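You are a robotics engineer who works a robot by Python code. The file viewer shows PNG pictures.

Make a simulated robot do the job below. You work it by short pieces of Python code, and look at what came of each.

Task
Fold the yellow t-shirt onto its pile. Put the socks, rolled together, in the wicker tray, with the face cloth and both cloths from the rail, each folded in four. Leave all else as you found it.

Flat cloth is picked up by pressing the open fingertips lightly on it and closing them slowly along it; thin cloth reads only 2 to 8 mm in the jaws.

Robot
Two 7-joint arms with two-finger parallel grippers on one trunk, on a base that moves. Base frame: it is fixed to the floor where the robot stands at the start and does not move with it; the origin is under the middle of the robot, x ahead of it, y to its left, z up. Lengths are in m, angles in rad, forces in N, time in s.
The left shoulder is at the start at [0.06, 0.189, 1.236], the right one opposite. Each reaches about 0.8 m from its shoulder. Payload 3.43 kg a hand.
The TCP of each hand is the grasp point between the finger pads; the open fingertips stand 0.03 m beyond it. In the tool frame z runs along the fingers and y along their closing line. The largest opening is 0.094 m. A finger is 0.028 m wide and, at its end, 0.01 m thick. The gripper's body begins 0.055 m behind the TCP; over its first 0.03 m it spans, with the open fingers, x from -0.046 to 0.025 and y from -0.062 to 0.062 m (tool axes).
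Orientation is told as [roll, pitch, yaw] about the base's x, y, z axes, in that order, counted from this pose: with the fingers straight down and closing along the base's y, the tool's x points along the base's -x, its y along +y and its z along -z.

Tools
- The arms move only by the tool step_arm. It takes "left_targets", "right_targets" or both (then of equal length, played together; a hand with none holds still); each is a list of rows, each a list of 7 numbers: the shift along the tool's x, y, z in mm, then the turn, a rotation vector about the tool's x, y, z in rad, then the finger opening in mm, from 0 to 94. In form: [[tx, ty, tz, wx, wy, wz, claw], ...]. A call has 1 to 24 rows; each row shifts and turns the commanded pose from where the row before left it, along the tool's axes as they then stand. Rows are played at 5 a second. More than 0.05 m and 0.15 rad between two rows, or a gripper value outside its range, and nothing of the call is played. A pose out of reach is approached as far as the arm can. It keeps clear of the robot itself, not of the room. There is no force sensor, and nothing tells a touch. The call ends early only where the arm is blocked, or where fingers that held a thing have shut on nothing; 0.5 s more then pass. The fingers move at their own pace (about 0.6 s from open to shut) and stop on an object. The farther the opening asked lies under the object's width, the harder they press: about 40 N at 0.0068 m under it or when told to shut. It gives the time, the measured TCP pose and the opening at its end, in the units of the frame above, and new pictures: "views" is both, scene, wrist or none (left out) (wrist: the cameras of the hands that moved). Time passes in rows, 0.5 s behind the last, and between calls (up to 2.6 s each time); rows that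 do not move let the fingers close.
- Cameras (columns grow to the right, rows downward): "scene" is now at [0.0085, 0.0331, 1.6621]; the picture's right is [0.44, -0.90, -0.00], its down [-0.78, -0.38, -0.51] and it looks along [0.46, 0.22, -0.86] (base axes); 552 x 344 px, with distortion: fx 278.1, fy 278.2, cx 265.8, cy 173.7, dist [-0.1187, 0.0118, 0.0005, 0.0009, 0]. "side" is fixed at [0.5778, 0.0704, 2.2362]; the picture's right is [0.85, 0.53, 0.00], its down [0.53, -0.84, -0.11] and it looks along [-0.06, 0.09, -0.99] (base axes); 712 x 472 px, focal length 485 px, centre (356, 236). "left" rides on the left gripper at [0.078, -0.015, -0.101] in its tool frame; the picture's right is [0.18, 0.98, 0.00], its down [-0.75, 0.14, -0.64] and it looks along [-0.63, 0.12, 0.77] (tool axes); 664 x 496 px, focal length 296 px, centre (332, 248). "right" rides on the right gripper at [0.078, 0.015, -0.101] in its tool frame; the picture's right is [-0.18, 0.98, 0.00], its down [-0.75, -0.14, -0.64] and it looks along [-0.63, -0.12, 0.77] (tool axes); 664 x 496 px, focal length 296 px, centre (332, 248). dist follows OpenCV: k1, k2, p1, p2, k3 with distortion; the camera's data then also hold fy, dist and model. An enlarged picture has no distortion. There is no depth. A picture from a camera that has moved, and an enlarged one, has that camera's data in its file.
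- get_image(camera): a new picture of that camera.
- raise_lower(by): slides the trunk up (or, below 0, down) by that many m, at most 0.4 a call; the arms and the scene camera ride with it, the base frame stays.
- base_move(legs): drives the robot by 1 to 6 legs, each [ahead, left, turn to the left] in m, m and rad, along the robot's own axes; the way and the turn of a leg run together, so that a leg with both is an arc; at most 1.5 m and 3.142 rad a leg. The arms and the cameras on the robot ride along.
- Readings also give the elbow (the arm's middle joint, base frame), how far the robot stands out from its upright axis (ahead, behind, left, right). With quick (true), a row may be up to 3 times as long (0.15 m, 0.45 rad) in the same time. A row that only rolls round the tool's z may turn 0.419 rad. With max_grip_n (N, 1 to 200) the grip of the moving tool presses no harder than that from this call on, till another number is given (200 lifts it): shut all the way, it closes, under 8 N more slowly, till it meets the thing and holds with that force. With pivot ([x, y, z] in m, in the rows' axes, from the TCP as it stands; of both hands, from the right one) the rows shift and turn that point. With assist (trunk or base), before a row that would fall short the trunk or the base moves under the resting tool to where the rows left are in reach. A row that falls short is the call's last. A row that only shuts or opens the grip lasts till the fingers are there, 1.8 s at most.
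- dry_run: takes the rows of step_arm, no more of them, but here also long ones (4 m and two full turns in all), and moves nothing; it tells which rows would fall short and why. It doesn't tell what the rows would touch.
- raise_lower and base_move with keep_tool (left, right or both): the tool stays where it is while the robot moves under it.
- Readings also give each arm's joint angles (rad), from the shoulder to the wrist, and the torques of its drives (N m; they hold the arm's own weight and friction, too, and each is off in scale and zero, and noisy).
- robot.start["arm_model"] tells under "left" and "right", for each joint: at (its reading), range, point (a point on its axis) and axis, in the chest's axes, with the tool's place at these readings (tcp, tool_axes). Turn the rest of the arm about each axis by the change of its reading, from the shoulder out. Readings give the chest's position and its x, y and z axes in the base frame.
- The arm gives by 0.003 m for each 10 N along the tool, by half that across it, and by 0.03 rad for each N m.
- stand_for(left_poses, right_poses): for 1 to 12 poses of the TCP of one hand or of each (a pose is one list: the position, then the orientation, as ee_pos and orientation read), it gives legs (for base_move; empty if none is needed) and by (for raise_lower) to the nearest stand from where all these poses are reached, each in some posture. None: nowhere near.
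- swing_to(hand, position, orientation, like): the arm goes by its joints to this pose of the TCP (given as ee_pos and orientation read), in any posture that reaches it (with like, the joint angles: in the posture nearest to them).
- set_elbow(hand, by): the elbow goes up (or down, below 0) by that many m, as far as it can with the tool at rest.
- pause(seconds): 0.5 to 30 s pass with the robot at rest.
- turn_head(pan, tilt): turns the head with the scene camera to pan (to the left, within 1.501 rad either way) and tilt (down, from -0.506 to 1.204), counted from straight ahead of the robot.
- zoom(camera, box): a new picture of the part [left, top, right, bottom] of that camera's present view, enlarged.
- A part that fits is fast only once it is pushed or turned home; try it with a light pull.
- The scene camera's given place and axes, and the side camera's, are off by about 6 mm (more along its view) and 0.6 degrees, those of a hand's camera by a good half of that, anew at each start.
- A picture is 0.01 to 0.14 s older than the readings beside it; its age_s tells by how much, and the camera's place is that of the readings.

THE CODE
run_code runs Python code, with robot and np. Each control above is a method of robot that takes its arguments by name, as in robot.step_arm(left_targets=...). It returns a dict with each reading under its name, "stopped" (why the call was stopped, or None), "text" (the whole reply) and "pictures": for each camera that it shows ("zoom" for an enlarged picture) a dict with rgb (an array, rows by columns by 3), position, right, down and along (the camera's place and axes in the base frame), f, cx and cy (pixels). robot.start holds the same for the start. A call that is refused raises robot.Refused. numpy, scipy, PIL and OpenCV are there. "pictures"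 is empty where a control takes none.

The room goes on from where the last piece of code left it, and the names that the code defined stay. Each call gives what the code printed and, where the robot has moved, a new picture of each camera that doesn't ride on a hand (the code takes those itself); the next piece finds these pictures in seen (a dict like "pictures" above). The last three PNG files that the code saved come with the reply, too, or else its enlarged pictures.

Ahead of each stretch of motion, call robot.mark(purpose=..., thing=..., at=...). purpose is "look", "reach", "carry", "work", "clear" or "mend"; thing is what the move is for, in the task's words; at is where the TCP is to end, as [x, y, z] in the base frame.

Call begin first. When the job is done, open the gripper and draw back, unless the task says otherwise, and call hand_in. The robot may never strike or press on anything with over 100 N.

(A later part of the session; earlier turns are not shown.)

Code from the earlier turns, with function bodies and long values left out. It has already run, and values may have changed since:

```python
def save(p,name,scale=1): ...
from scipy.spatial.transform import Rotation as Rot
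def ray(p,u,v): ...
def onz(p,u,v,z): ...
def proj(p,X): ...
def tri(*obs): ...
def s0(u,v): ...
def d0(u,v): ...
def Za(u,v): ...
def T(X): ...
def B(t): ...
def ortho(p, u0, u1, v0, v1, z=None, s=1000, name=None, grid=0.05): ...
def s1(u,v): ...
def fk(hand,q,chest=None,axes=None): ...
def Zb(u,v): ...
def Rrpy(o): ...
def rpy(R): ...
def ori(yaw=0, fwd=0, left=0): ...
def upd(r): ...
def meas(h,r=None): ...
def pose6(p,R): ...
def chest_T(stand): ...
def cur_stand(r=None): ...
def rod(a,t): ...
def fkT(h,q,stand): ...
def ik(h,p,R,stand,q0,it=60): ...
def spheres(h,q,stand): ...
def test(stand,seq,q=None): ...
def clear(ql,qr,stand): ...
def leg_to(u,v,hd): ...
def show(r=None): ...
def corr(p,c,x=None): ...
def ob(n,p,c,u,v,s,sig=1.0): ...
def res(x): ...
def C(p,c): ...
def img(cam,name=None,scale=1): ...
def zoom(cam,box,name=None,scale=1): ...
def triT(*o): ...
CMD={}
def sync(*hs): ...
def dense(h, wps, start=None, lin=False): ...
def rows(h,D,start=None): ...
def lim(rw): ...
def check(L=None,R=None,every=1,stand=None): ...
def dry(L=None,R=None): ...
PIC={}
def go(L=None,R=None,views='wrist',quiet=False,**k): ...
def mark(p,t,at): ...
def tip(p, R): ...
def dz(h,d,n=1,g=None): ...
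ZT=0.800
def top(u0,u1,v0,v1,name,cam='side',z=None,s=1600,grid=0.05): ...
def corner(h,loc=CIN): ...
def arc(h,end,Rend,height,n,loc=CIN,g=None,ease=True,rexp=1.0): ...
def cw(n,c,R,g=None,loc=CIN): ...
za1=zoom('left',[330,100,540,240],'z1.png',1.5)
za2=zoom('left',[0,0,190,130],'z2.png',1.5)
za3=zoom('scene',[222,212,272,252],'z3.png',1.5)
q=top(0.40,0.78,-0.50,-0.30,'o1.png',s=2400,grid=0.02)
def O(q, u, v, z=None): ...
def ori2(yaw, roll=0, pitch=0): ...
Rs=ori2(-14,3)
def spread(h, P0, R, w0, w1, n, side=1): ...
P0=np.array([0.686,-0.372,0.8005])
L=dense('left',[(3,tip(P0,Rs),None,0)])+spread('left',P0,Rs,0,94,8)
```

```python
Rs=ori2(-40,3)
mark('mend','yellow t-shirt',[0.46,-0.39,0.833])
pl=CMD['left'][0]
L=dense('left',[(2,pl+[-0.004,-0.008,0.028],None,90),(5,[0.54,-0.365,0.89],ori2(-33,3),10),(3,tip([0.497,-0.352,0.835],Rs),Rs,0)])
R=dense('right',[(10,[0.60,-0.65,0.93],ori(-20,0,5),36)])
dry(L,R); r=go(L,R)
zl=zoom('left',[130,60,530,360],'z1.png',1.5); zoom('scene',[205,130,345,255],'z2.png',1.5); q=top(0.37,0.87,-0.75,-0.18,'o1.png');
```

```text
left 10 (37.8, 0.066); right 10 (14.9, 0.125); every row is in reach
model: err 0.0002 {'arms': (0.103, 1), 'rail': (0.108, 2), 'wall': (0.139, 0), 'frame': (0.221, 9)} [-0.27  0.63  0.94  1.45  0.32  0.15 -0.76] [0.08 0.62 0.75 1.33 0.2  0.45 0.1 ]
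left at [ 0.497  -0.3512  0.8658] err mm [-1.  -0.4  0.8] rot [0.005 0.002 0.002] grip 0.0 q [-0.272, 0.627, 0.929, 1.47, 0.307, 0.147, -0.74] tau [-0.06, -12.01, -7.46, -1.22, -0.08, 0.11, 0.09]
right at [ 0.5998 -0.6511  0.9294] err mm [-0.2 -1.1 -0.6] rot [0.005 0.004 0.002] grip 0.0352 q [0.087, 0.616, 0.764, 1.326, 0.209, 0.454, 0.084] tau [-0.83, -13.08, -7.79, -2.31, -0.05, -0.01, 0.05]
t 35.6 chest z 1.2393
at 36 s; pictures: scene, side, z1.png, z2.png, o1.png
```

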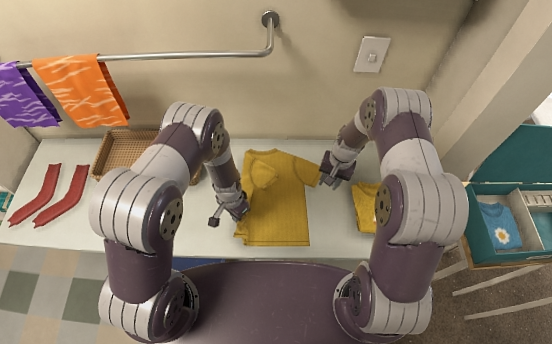

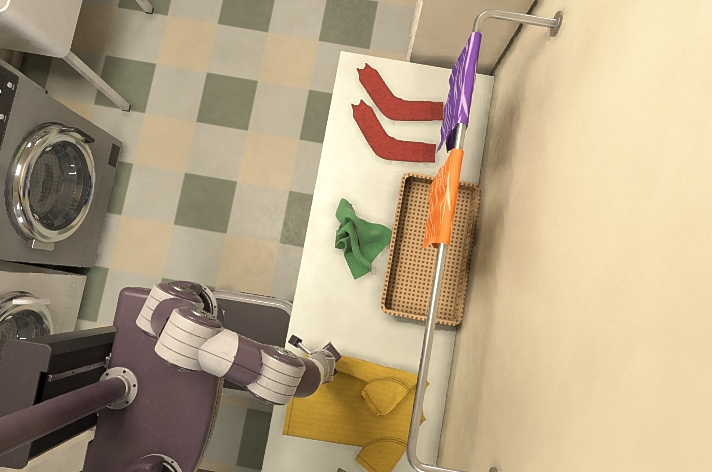

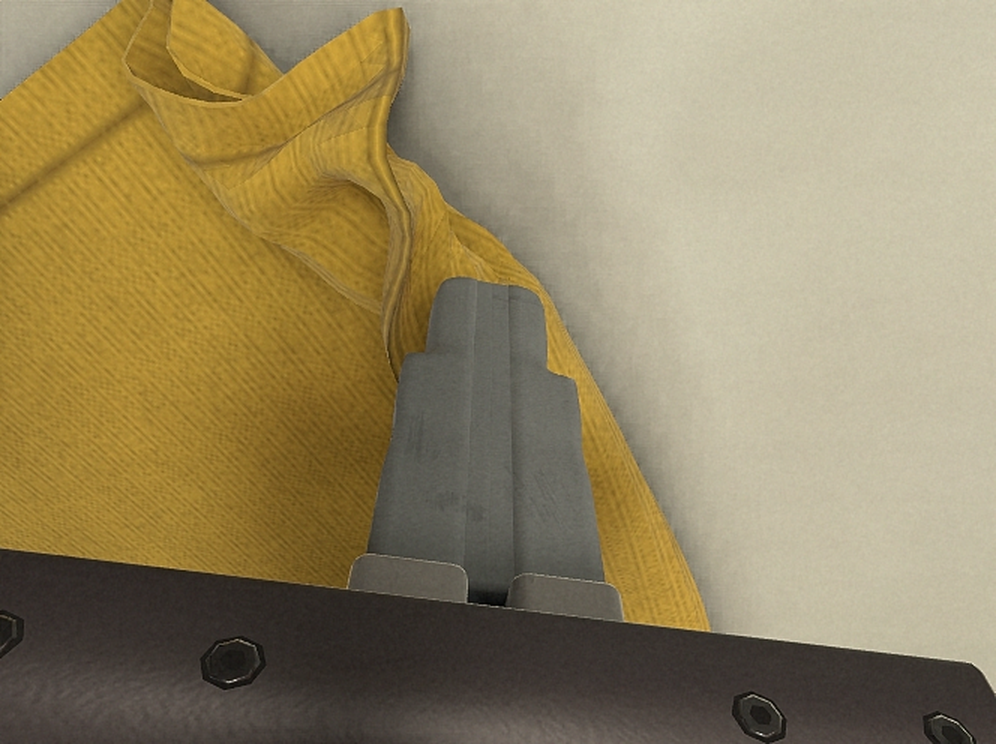

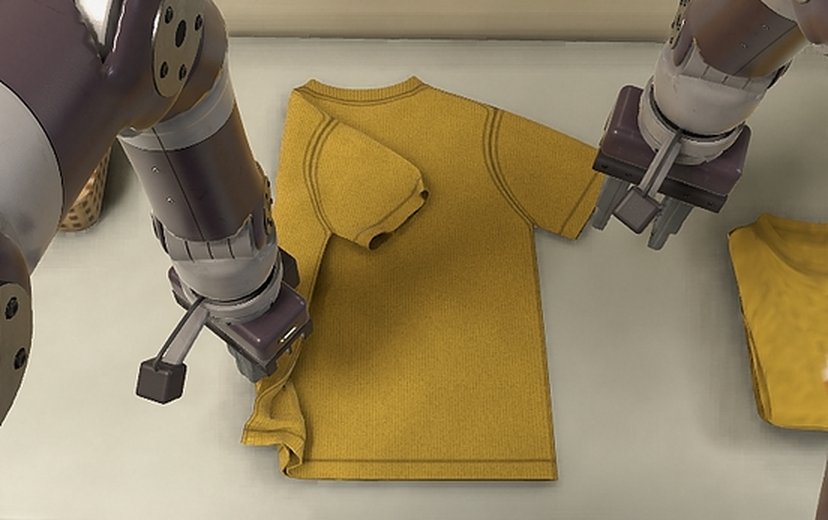

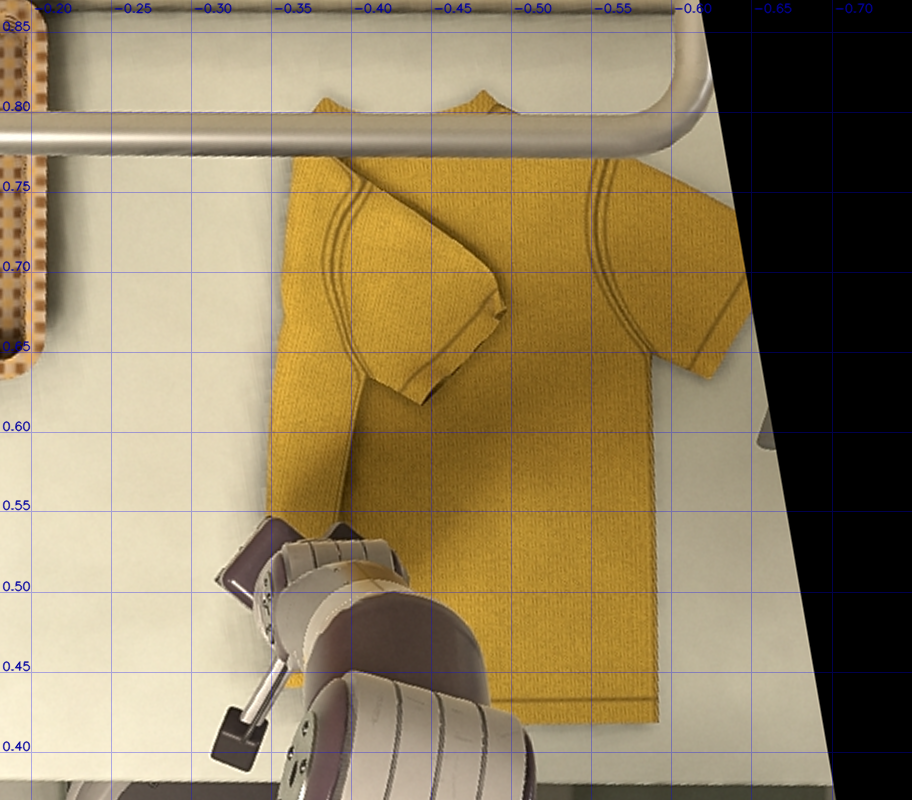

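```python
ortho(PIC['left'],0.40,0.56,-0.46,-0.30,z=0.812,s=4500,name='o1.png',grid=0.02);
```

```text
at 36 s; pictures: o1.png
```

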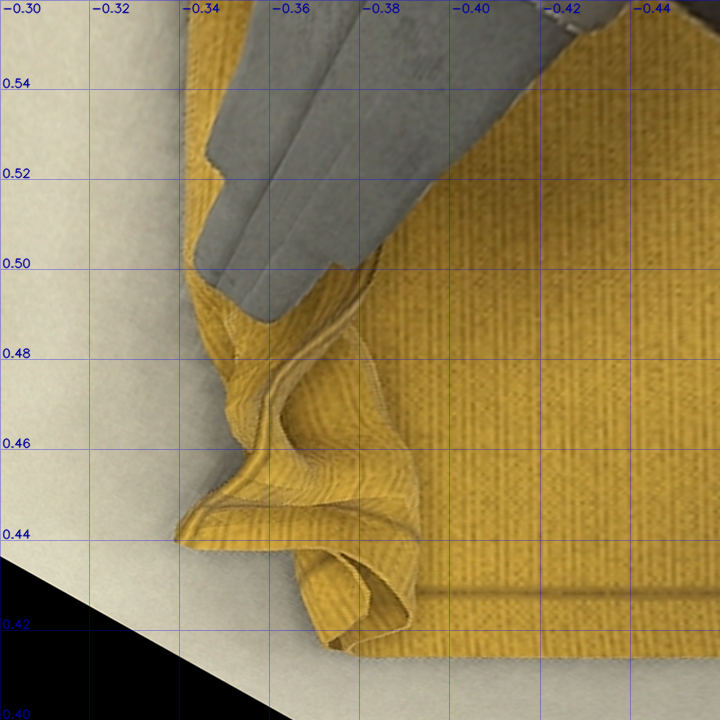

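```python
Rs=ori2(-52,3); P0=np.array([0.491,-0.351,0.8007])
L=dense('left',[(4,tip(P0,Rs),Rs,0)])+spread('left',P0,Rs,0,94,8)
dry(L); r=go(L)
zoom('left',[100,60,560,360],'z1.png',1.5); zoom('scene',[205,130,345,255],'z2.png',1.5);
```

```text
left 12 (8.7, 0.052); every row is in reach
model: err 0.0002 {'arms': (0.154, 11), 'rail': (0.173, 0), 'wall': (0.211, 0), 'frame': (0.22, 0)} [-0.4   0.6   1.17  1.31  0.47  0.1  -0.99] [0.09 0.62 0.76 1.33 0.21 0.45 0.08]
left at [ 0.4544 -0.3795  0.8344] err mm [-0.9 -0.5  1.3] rot [ 0.001  0.003 -0.002] grip 0.0935 q [-0.405, 0.588, 1.173, 1.318, 0.473, 0.101, -0.988] tau [0.22, -11.26, -6.38, -1.39, 0.04, 0.13, -0.02]
t 38.3 chest z 1.2392
at 38 s; pictures: scene, side, z1.png, z2.png
```

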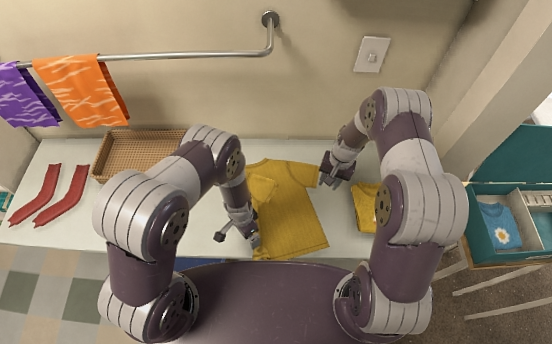

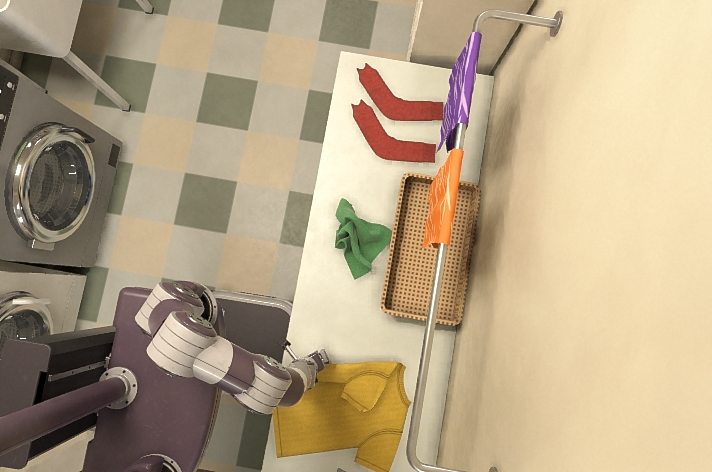

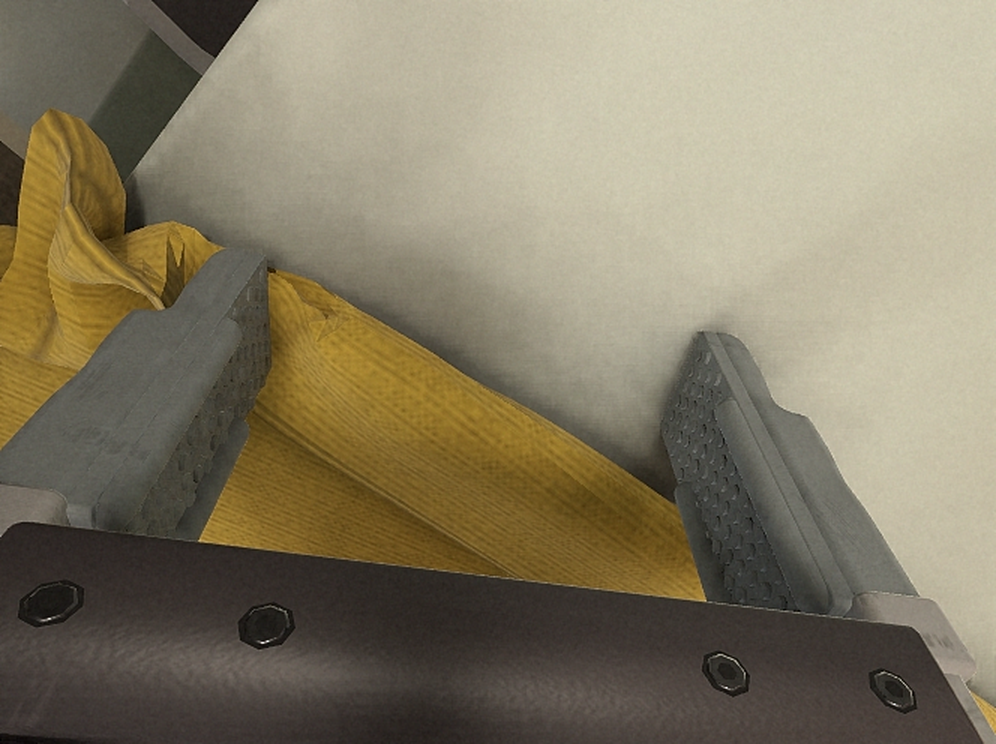

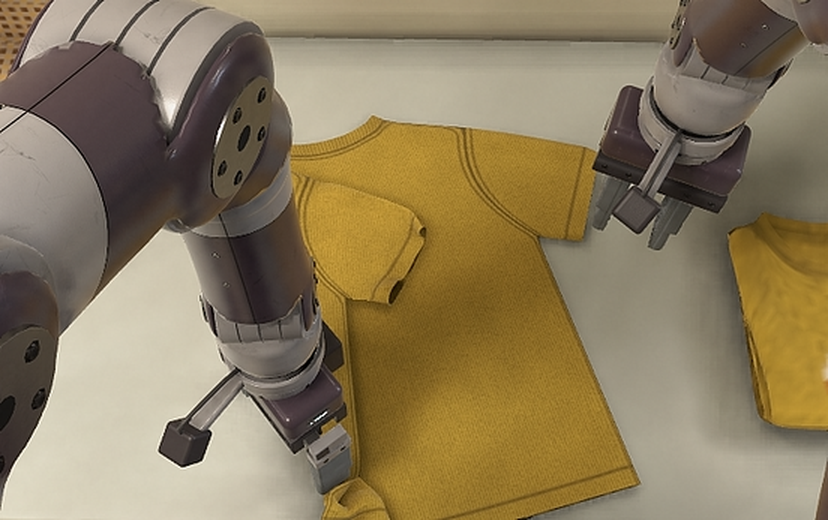

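```python
q=top(0.32,0.84,-0.72,-0.25,'o1.png'); q2=top(0.32,0.84,-0.72,-0.25,'o2.png',cam='scene'); save(img('right'),'r.png',1.2)
```

```text
at 38 s; pictures: o1.png, o2.png, r.png
```

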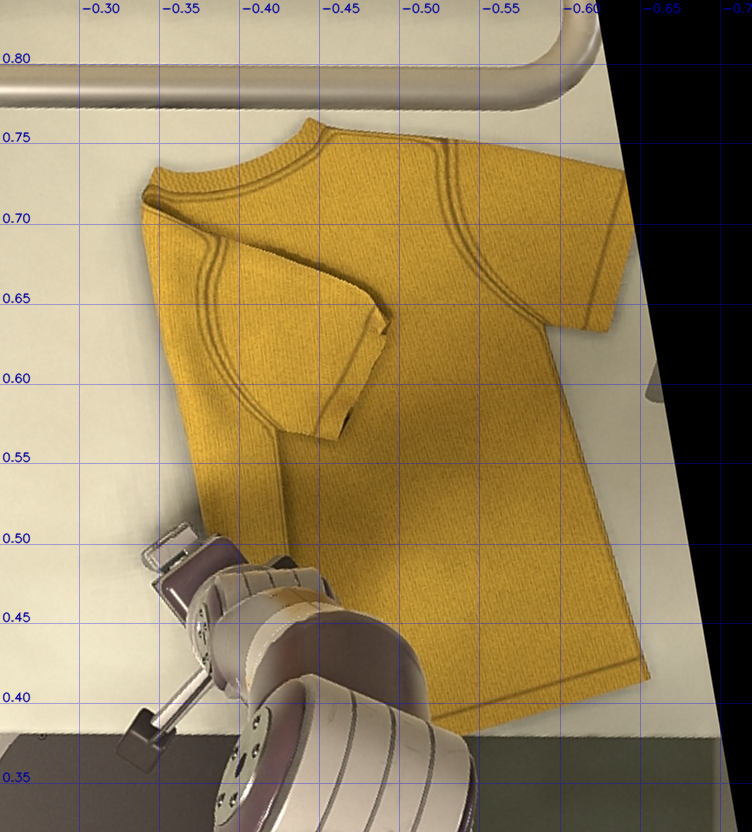

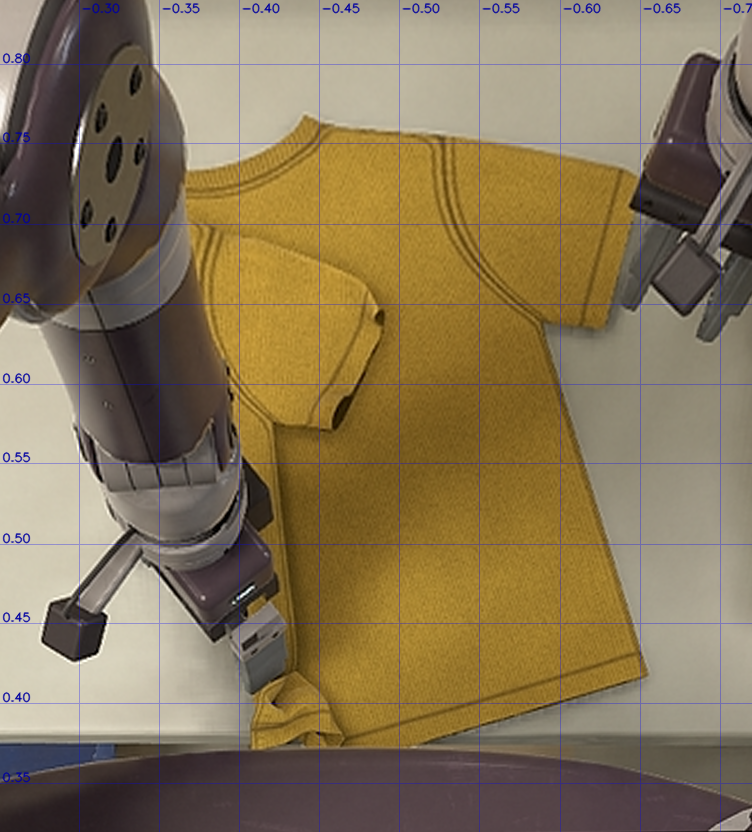

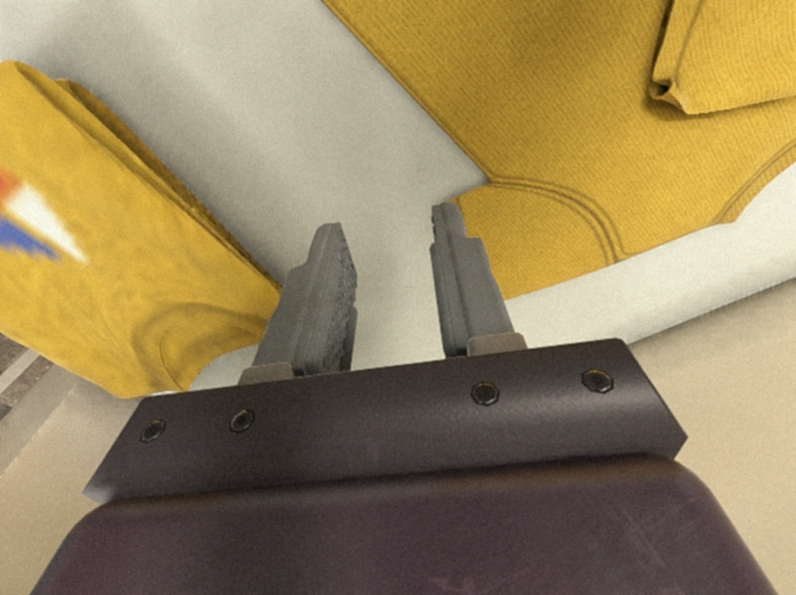

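```python
def rigid(p,s,src=np.array([0.415,-0.655]),dst=np.array([0.407,-0.60]),ang=-16.3):
    a=np.radians(ang*s); M=np.array([[np.cos(a),-np.sin(a)],[np.sin(a),np.cos(a)]])
    return np.r_[M@(np.array(p[:2])-src)+src+(dst-src)*s,p[2]]
LF=np.array([0,-0.052,0.03]); lf=corner('left',LF); print('left finger',lf)
Rl=ori2(-52,-4); Rr=ori(0,15,0); RC=np.array([0.014,0,0.03]); print(Rr@RC)
pr=np.array([0.712,-0.455,0.7985]); pl=np.array([lf[0],lf[1],0.800])
mark('mend','yellow t-shirt',[0.75,-0.49,0.83])
R=dense('right',[cw(7,[0.70,-0.475,0.86],ori(0,13,0),4,RC),cw(3,pr+[0,0,0.012],Rr,0,RC),cw(2,pr,Rr,0,RC)])
L=dense('left',[(8,None,None,None),cw(4,pl,Rl,94,LF)])
dry(L,R); r=go(L,R)
zoom('left',[100,60,560,360],'z1.png',1.2); save(PIC['right'],'r.png',1.2)
```

```text
left finger [ 0.4121 -0.4123  0.8073]
[-0.0058  0.     -0.0326]
left 12 (1.6, 0.031); right 12 (42.7, 0.062); every row is in reach
model: err 0.0001 {'arms': (0.002, 11), 'rail': (0.108, 4), 'wall': (0.124, 9), 'frame': (0.257, 0)} [-0.49  0.75  0.89  1.59  0.51 -0.13 -0.93] [-0.37  1.31  0.46  0.69 -0.22  0.45  0.57]
left at [ 0.4515 -0.3825  0.8373] err mm [ 0.1 -0.8  3.7] rot [-0.009  0.007 -0.001] grip 0.0932 q [-0.494, 0.716, 0.92, 1.574, 0.513, -0.11, -0.937] tau [-0.03, -9.37, -4.24, -0.28, -0.04, 0.07, 0.03]
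right at [ 0.7173 -0.4544  0.8333] err mm [-0.4  0.6  2.2] rot [ 0.001  0.004 -0.   ] grip 0.0 q [-0.367, 1.288, 0.463, 0.712, -0.222, 0.445, 0.567] tau [0.26, -14.86, -7.23, -2.68, -0.07, -0.17, -0.02]
t 41.1 chest z 1.2395
at 41 s; pictures: scene, side, z1.png, r.png
```

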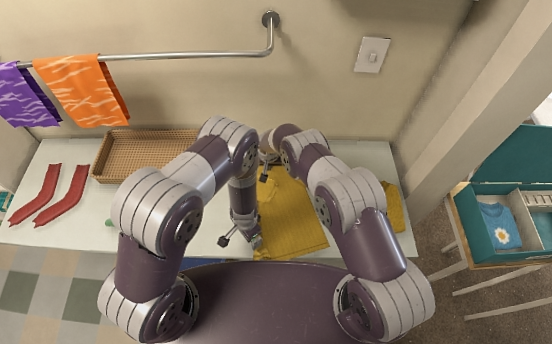

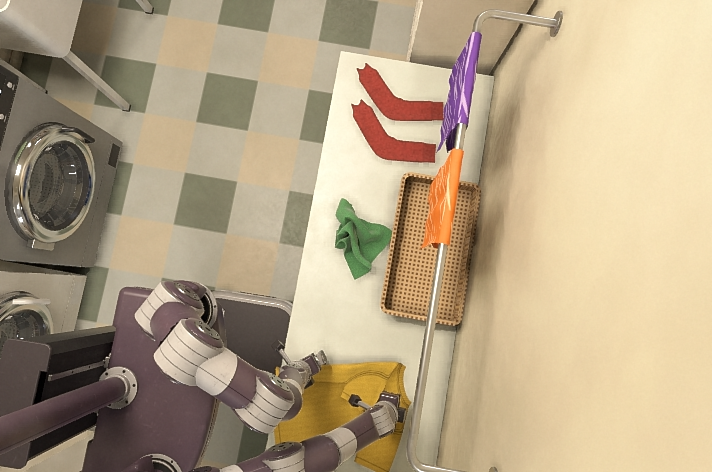

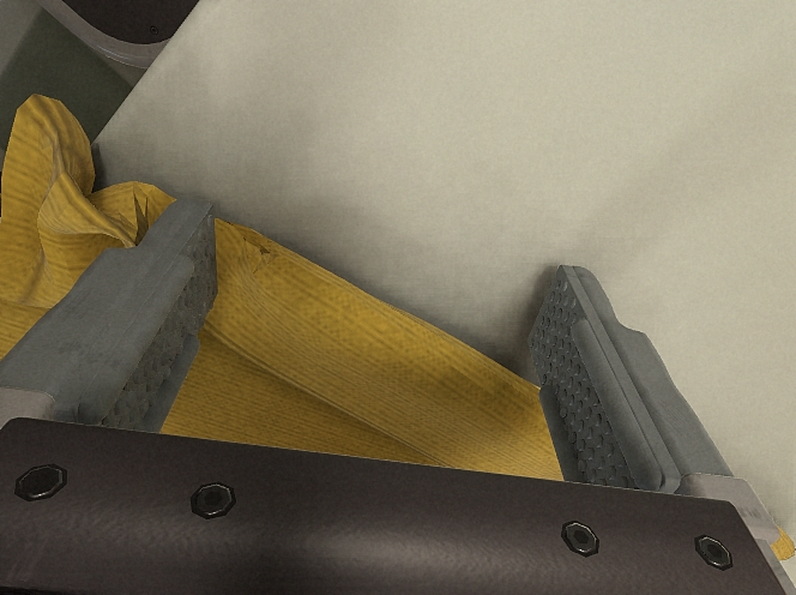

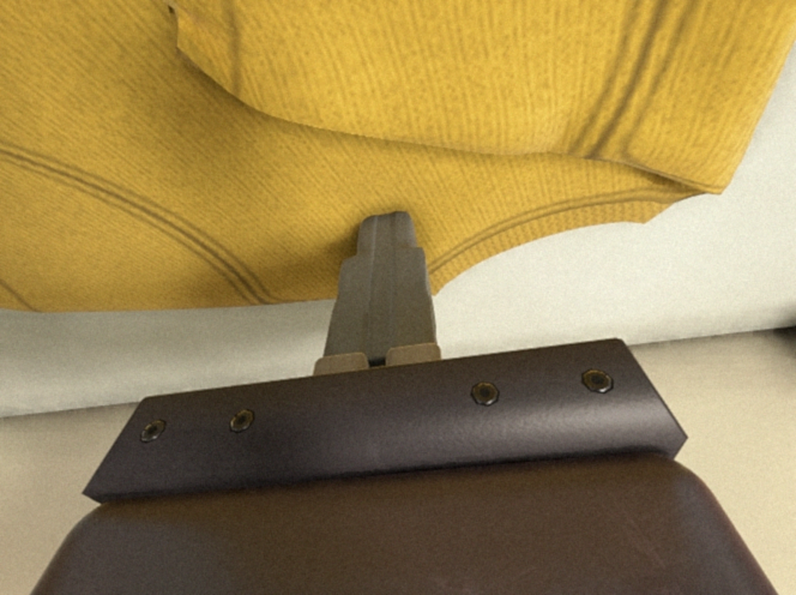

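```python
Rz=lambda a: Rot.from_euler('z',a,degrees=True).as_matrix()
n=8; L=[];R=[]
for i in range(1,n+1):
    s=(1-np.cos(np.pi*i/n))/2
    a=Rz(-16.3*s)@Rl; L.append((rigid(pl+[0,0,0.001],s)-a@LF,a,94))
    b=ori(-16.3*s,15+6*s,0); R.append((rigid(pr,s)-b@RC,b,0))
dry(L,R); r=go(L,R)
zoom('left',[100,60,560,360],'z1.png',1.2); q=top(0.35,0.86,-0.72,-0.25,'o1.png'); q2=top(0.35,0.86,-0.72,-0.25,'o2.png',cam='scene');
```

```text
left 8 (14.7, 0.054); right 8 (10.1, 0.058); every row is in reach
model: err 0.0002 {'arms': (0.005, 0), 'rail': (0.139, 0), 'wall': (0.089, 6), 'frame': (0.337, 7)} [-0.3   0.98  0.49  1.69  0.53 -0.08 -1.44] [-0.28  1.31  0.5   0.64 -0.31  0.35  0.85]
left at [ 0.5178 -0.3483  0.8375] err mm [-0.8 -0.5  2.9] rot [-0.009  0.008  0.001] grip 0.0936 q [-0.297, 0.948, 0.522, 1.681, 0.51, -0.068, -1.417] tau [0.34, -13.02, -5.95, -1.17, -0.02, -0.6, 0.0]
right at [ 0.7495 -0.4937  0.8344] err mm [-0.5  1.6  3.1] rot [-0.001  0.005  0.002] grip 0.0 q [-0.284, 1.288, 0.511, 0.656, -0.307, 0.351, 0.852] tau [0.2, -13.9, -7.22, -3.2, -0.21, -0.02, 0.05]
t 43.0 chest z 1.2393
at 43 s; pictures: scene, side, z1.png, o1.png, o2.png
```

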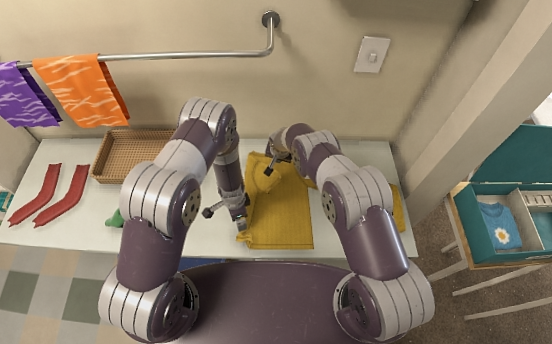

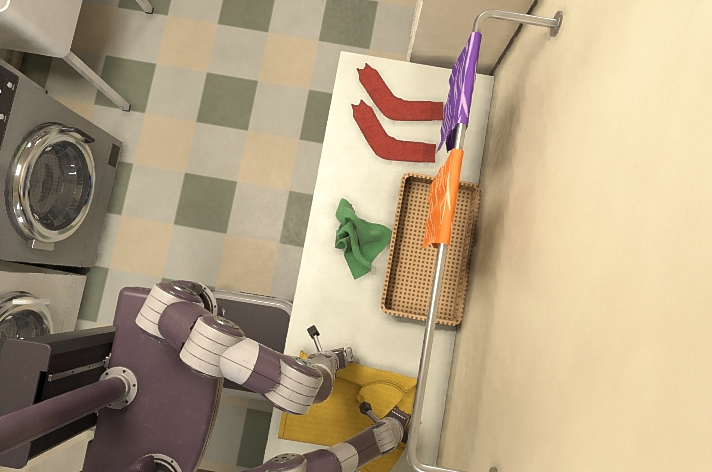

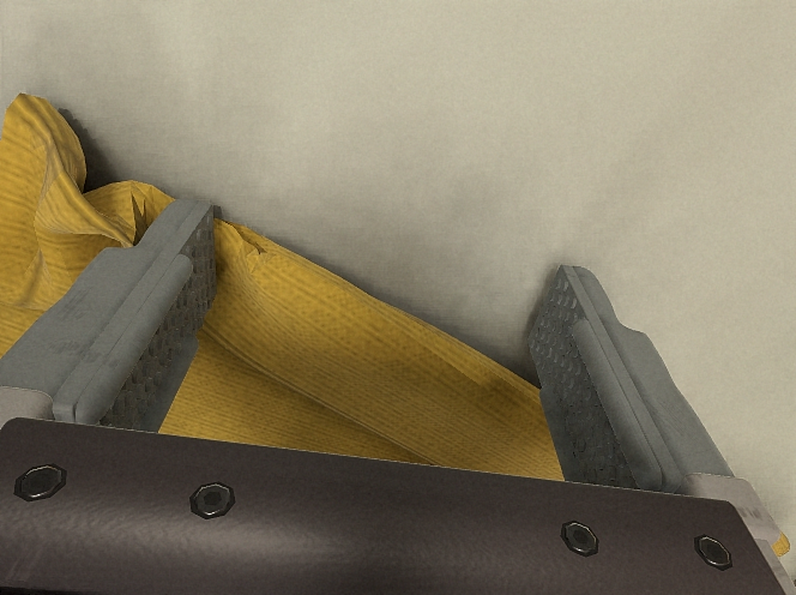

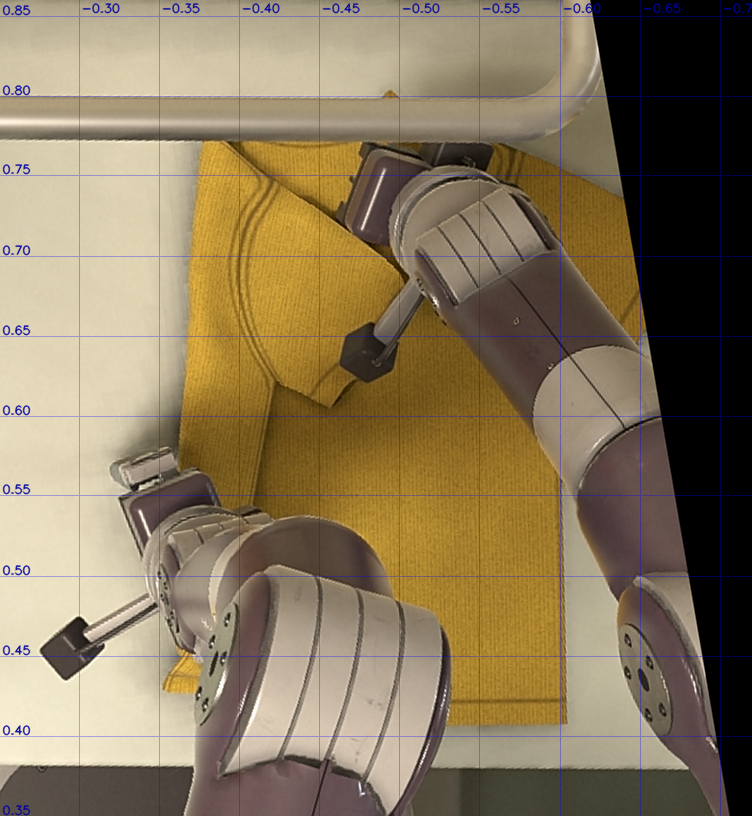

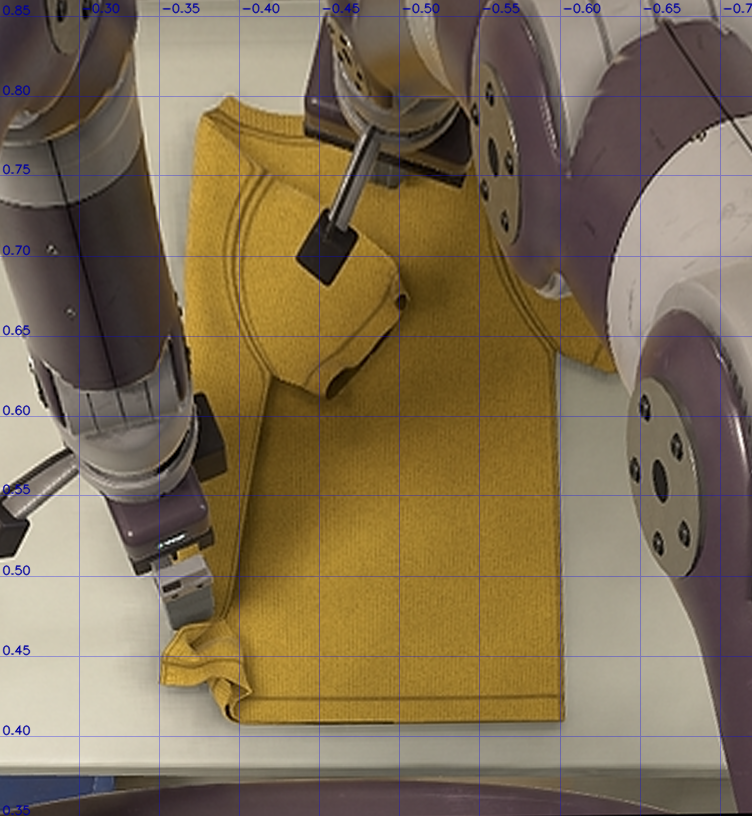

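```python
mark('mend','yellow t-shirt',[0.435,-0.33,0.84])
Rc=ori(0,0,-50); PADL=lambda w: np.array([0,w/2000,0.03])
print(Rc[:,2],Rc[:,1])
pl,pr=CMD['left'][0],CMD['right'][0]
L=dense('left',[(2,pl+[0,0.005,0.03],None,90),(5,[0.47,-0.29,0.885],ori(-35,0,-24),55),cw(6,[0.434,-0.328,0.812],Rc,30,PADL(30))])
R=dense('right',[(2,pr+[-0.004,-0.004,0.03],None,0),(7,[0.69,-0.63,0.885],ori(-28,6,0),25),(4,[0.681,-0.651,0.856],ori(-32),30)])
dry(L,R); r=go(L,R)
zl=zoom('left',[160,100,500,340],'z1.png',1.5); zr=zoom('right',[160,100,500,340],'z2.png',1.2); zs=zoom('scene',[212,205,282,255],'z3.png',1.5)
```

```text
[ 0.     -0.766  -0.6428] [ 0.      0.6428 -0.766 ]
left 13 (19.9, 0.148); right 13 (27.4, 0.047); every row is in reach
model: err 0.0002 {'arms': (0.073, 0), 'rail': (0.124, 2), 'wall': (0.09, 0), 'frame': (0.227, 12)} [ 0.4   0.74  1.39  1.    1.15  0.88 -1.56] [ 0.04  1.11  0.54  0.88 -0.    0.61  0.54]
left at [ 0.4336 -0.3152  0.8433] err mm [-0.4 -0.6  0.5] rot [ 0.001  0.004 -0.001] grip 0.0296 q [0.4, 0.719, 1.405, 1.009, 1.15, 0.876, -1.557] tau [0.26, -11.22, -4.22, -0.2, 0.1, 0.83, 0.04]
right at [ 0.6804 -0.651   0.8564] err mm [-0.6  0.   0.4] rot [ 0.003 -0.002 -0.004] grip 0.0286 q [0.038, 1.096, 0.543, 0.906, 0.005, 0.593, 0.532] tau [-0.76, -15.75, -8.2, -3.09, -0.05, -0.05, 0.05]
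t 46.2 chest z 1.2393
at 46 s; pictures: scene, side, z1.png, z2.png, z3.png
```

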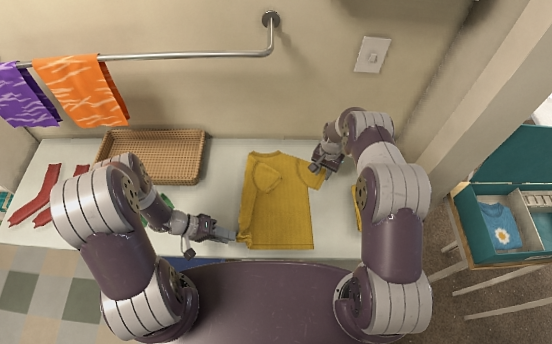

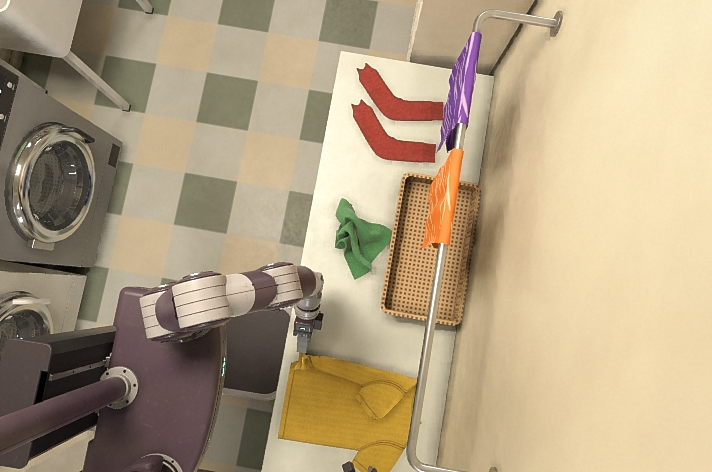

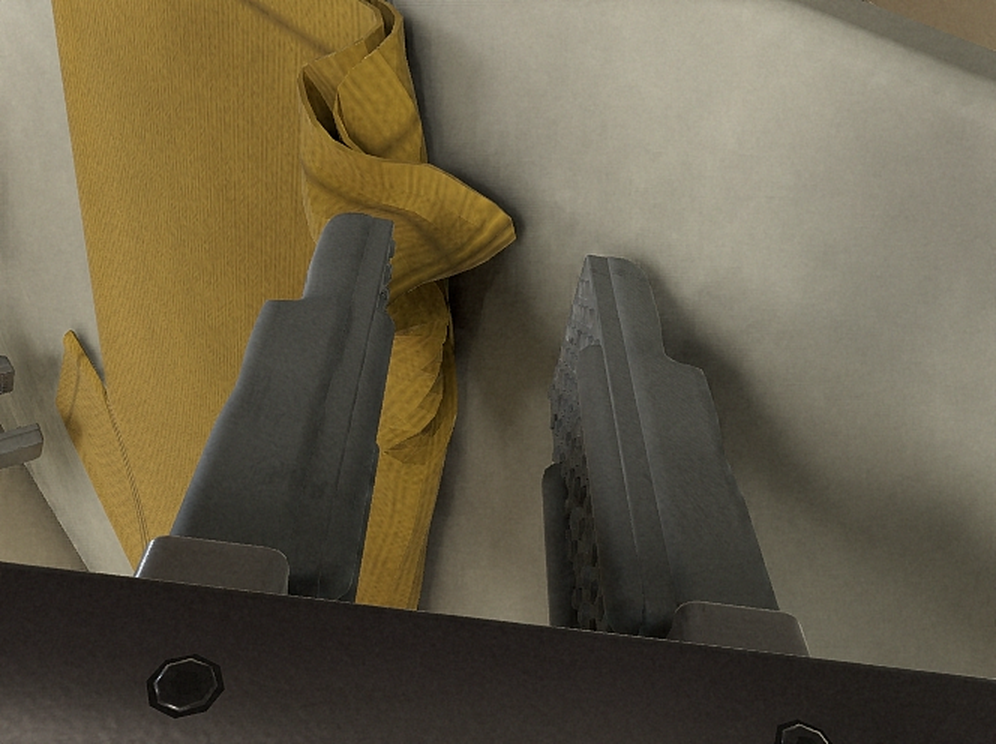

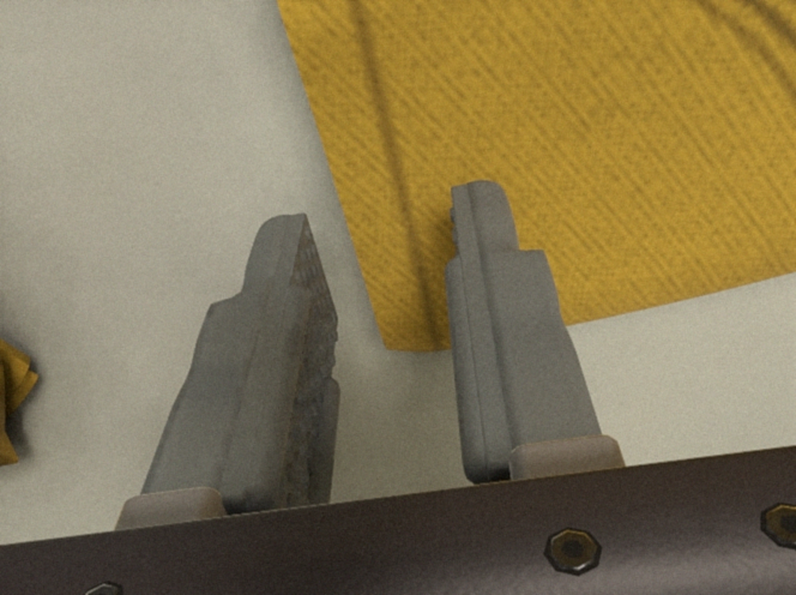

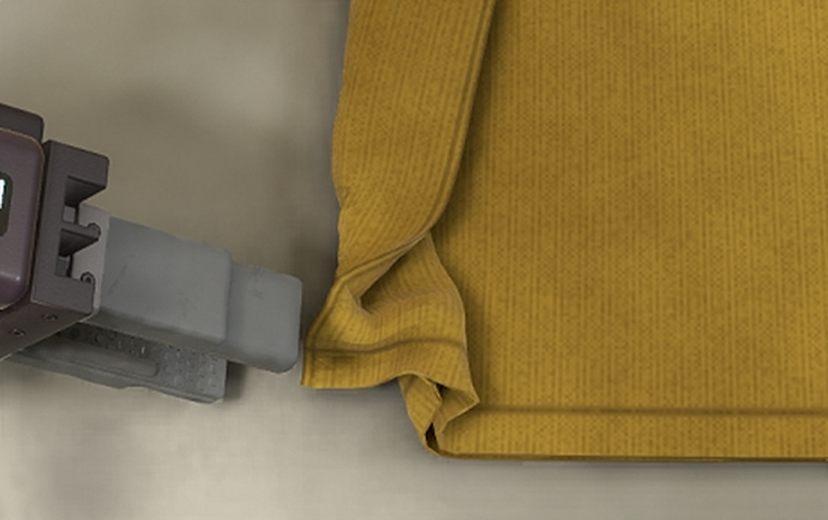

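```python
q=top(0.40,0.50,-0.43,-0.30,'o1.png',s=4000,grid=0.02)
print('tip',triT((zl,517/1.5,236/1.5),(zs,302/1.5,386/1.5)))
print('hem mid',triT((zl,425/1.5,165/1.5),(zs,345/1.5,387/1.5)))
print('rev',triT((zl,303/1.5,68/1.5),(zs,478/1.5,404/1.5)))
print('pad edge',corner('left',PADL(30)))
for u,v in [(383,347),(278,0)]: print('sleeve',T(onz(zr,u/1.2,v/1.2,0.802)))
ortho(PIC['right'],0.60,0.76,-0.72,-0.56,z=0.802,s=4000,name='o2.png',grid=0.02);
```

```text
tip (array([ 0.4287, -0.3511,  0.8059]), [0.0, 0.0])
hem mid (array([ 0.4223, -0.3664,  0.8181]), [0.0022, 0.0022])
rev (array([ 0.4182, -0.4077,  0.8194]), [0.0011, 0.0011])
pad edge [ 0.4334 -0.3286  0.8125]
sleeve [ 0.7104 -0.6834  0.802 ]
sleeve [ 0.6314 -0.6368  0.802 ]
at 46 s; pictures: o1.png, o2.png
```

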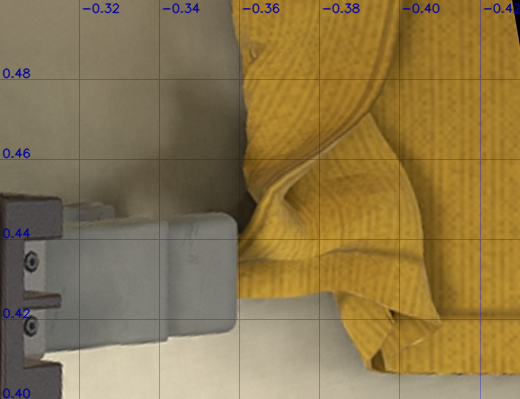

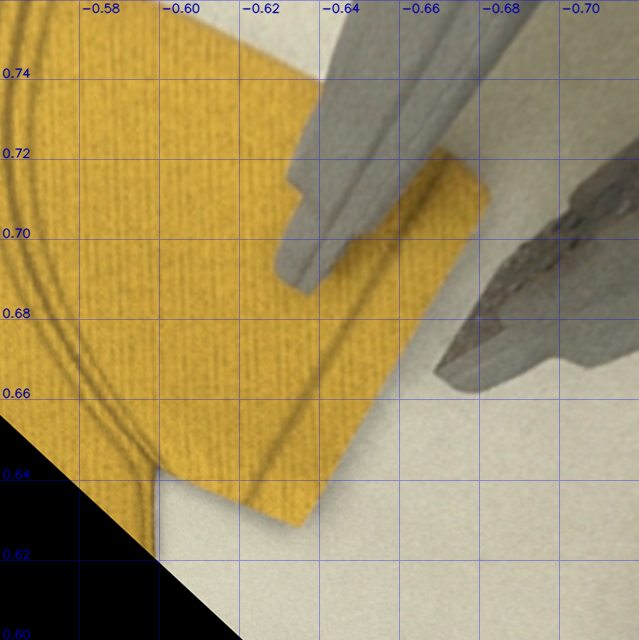

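```python
a=np.array([0.628,-0.6355]); b=np.array([0.7105,-0.683]); e=(b-a)/np.linalg.norm(b-a); nn=np.array([-e[1],e[0]]); ys=np.degrees(np.arctan2(e[1],e[0]))
E=a+e*0.056; ps=E+nn*0.020; print(ys,nn,E,ps)
Rc=ori(0,0,-46)
L=dense('left',[cw(3,[0.433,-0.343,0.8055],Rc,32,PADL(32)),cw(3,[0.433,-0.360,0.807],Rc,32,PADL(32))])
R=dense('right',[(3,[ps[0],ps[1],0.836],ori(ys),32),(2,[ps[0],ps[1],0.8282],None,32),(1,None,None,None)])
dry(L,R); r=go(L,R)
zl=zoom('left',[160,100,500,340],'z1.png',1.5); zr=zoom('right',[160,100,500,340],'z2.png',1.2); zs=zoom('scene',[212,205,282,255],'z3.png',1.5)
```

```text
-29.931511840507834 [0.499  0.8666] [ 0.6765 -0.6634] [ 0.6865 -0.6461]
left 6 (6.6, 0.023); right 6 (8.6, 0.012); every row is in reach
model: err 0.0001 {'arms': (0.257, 5), 'rail': (0.178, 0), 'wall': (0.118, 1), 'frame': (0.229, 0)} [ 0.23  0.65  1.48  1.02  1.33  0.8  -1.58] [ 0.03  1.23  0.49  0.81 -0.    0.61  0.51]
left at [ 0.432  -0.3494  0.84  ] err mm [-1.   0.1  0.7] rot [-0.     0.    -0.002] grip 0.0326 q [0.234, 0.641, 1.485, 1.026, 1.332, 0.801, -1.585] tau [0.19, -10.63, -4.8, -0.35, 0.06, 0.93, 0.0]
right at [ 0.6865 -0.6454  0.8314] err mm [-0.   0.7  3.2] rot [0.002 0.003 0.002] grip 0.0314 q [0.026, 1.22, 0.49, 0.813, 0.003, 0.62, 0.503] tau [-0.24, -13.67, -6.83, -2.68, -0.03, -0.31, 0.0]
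t 47.8 chest z 1.2393
at 48 s; pictures: scene, side, z1.png, z2.png, z3.png
```

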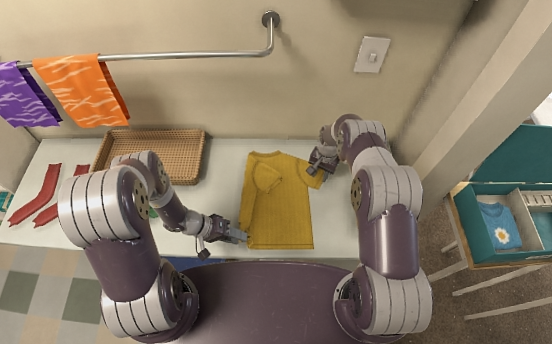

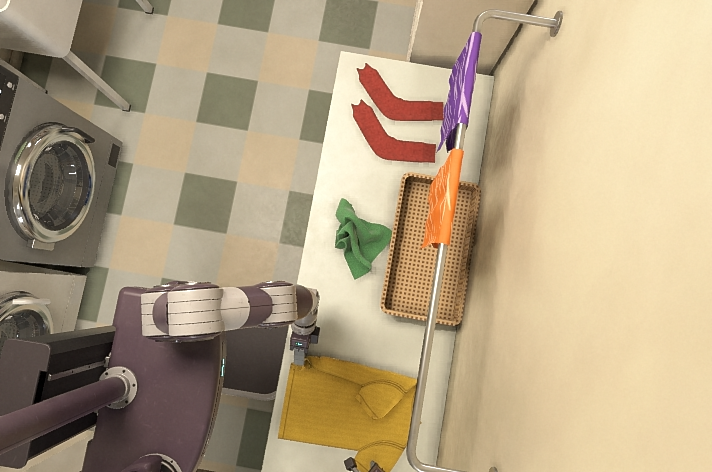

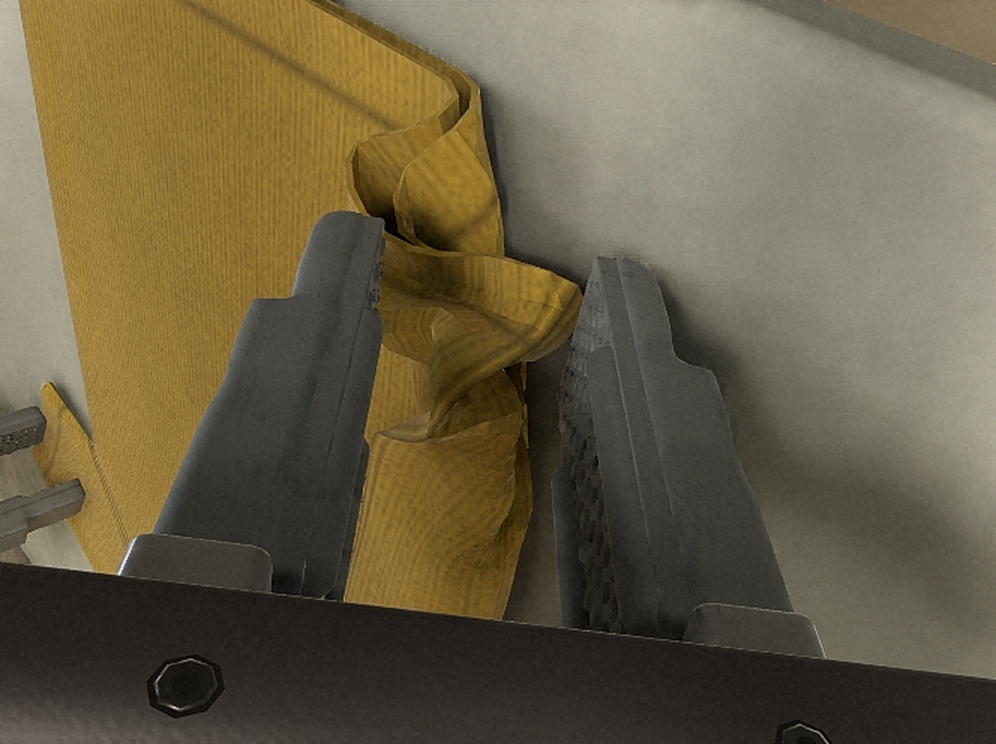

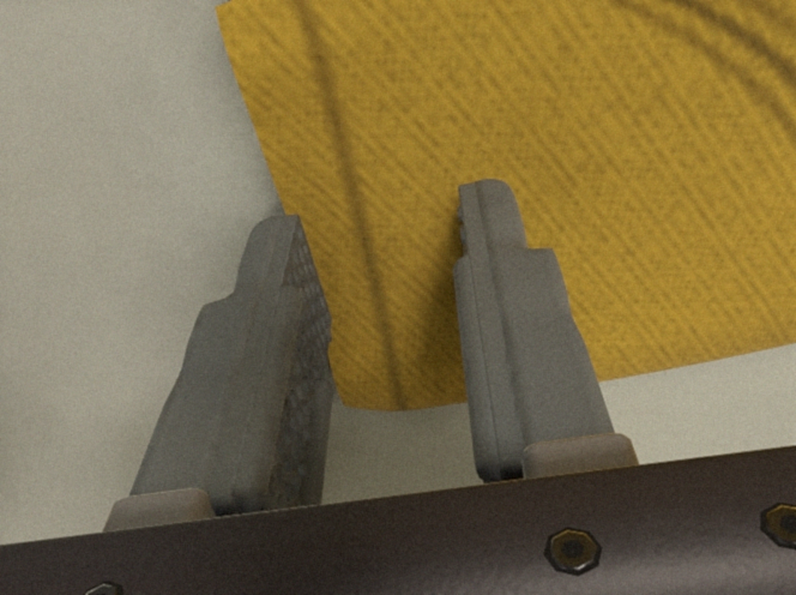

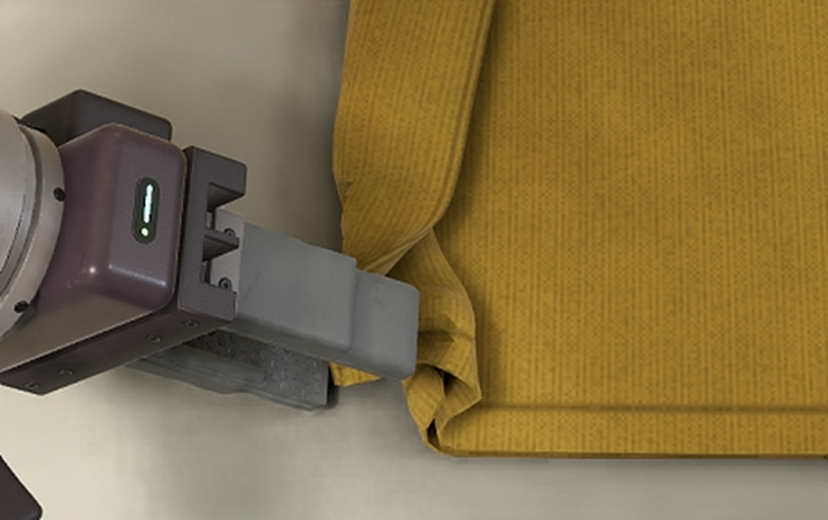

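```python
L=dense('left',[cw(2,[0.433,-0.364,0.816],Rc,32,PADL(32)),cw(3,[0.433,-0.375,0.822],Rc,32,PADL(32))])
r=go(L)
zl=zoom('left',[160,100,500,340],'z1.png',1.5); zs=zoom('scene',[212,205,282,255],'z3.png',1.5)
```

```text
left at [ 0.4321 -0.364   0.8552] err mm [-0.9  0.5  0.9] rot [-0.     0.    -0.002] grip 0.0326 q [0.176, 0.597, 1.464, 1.108, 1.408, 0.798, -1.611] tau [0.36, -10.08, -4.72, -0.46, -0.01, 0.95, -0.03]
t 49.0 chest z 1.2434
at 49 s; pictures: scene, side, z1.png, z3.png
```

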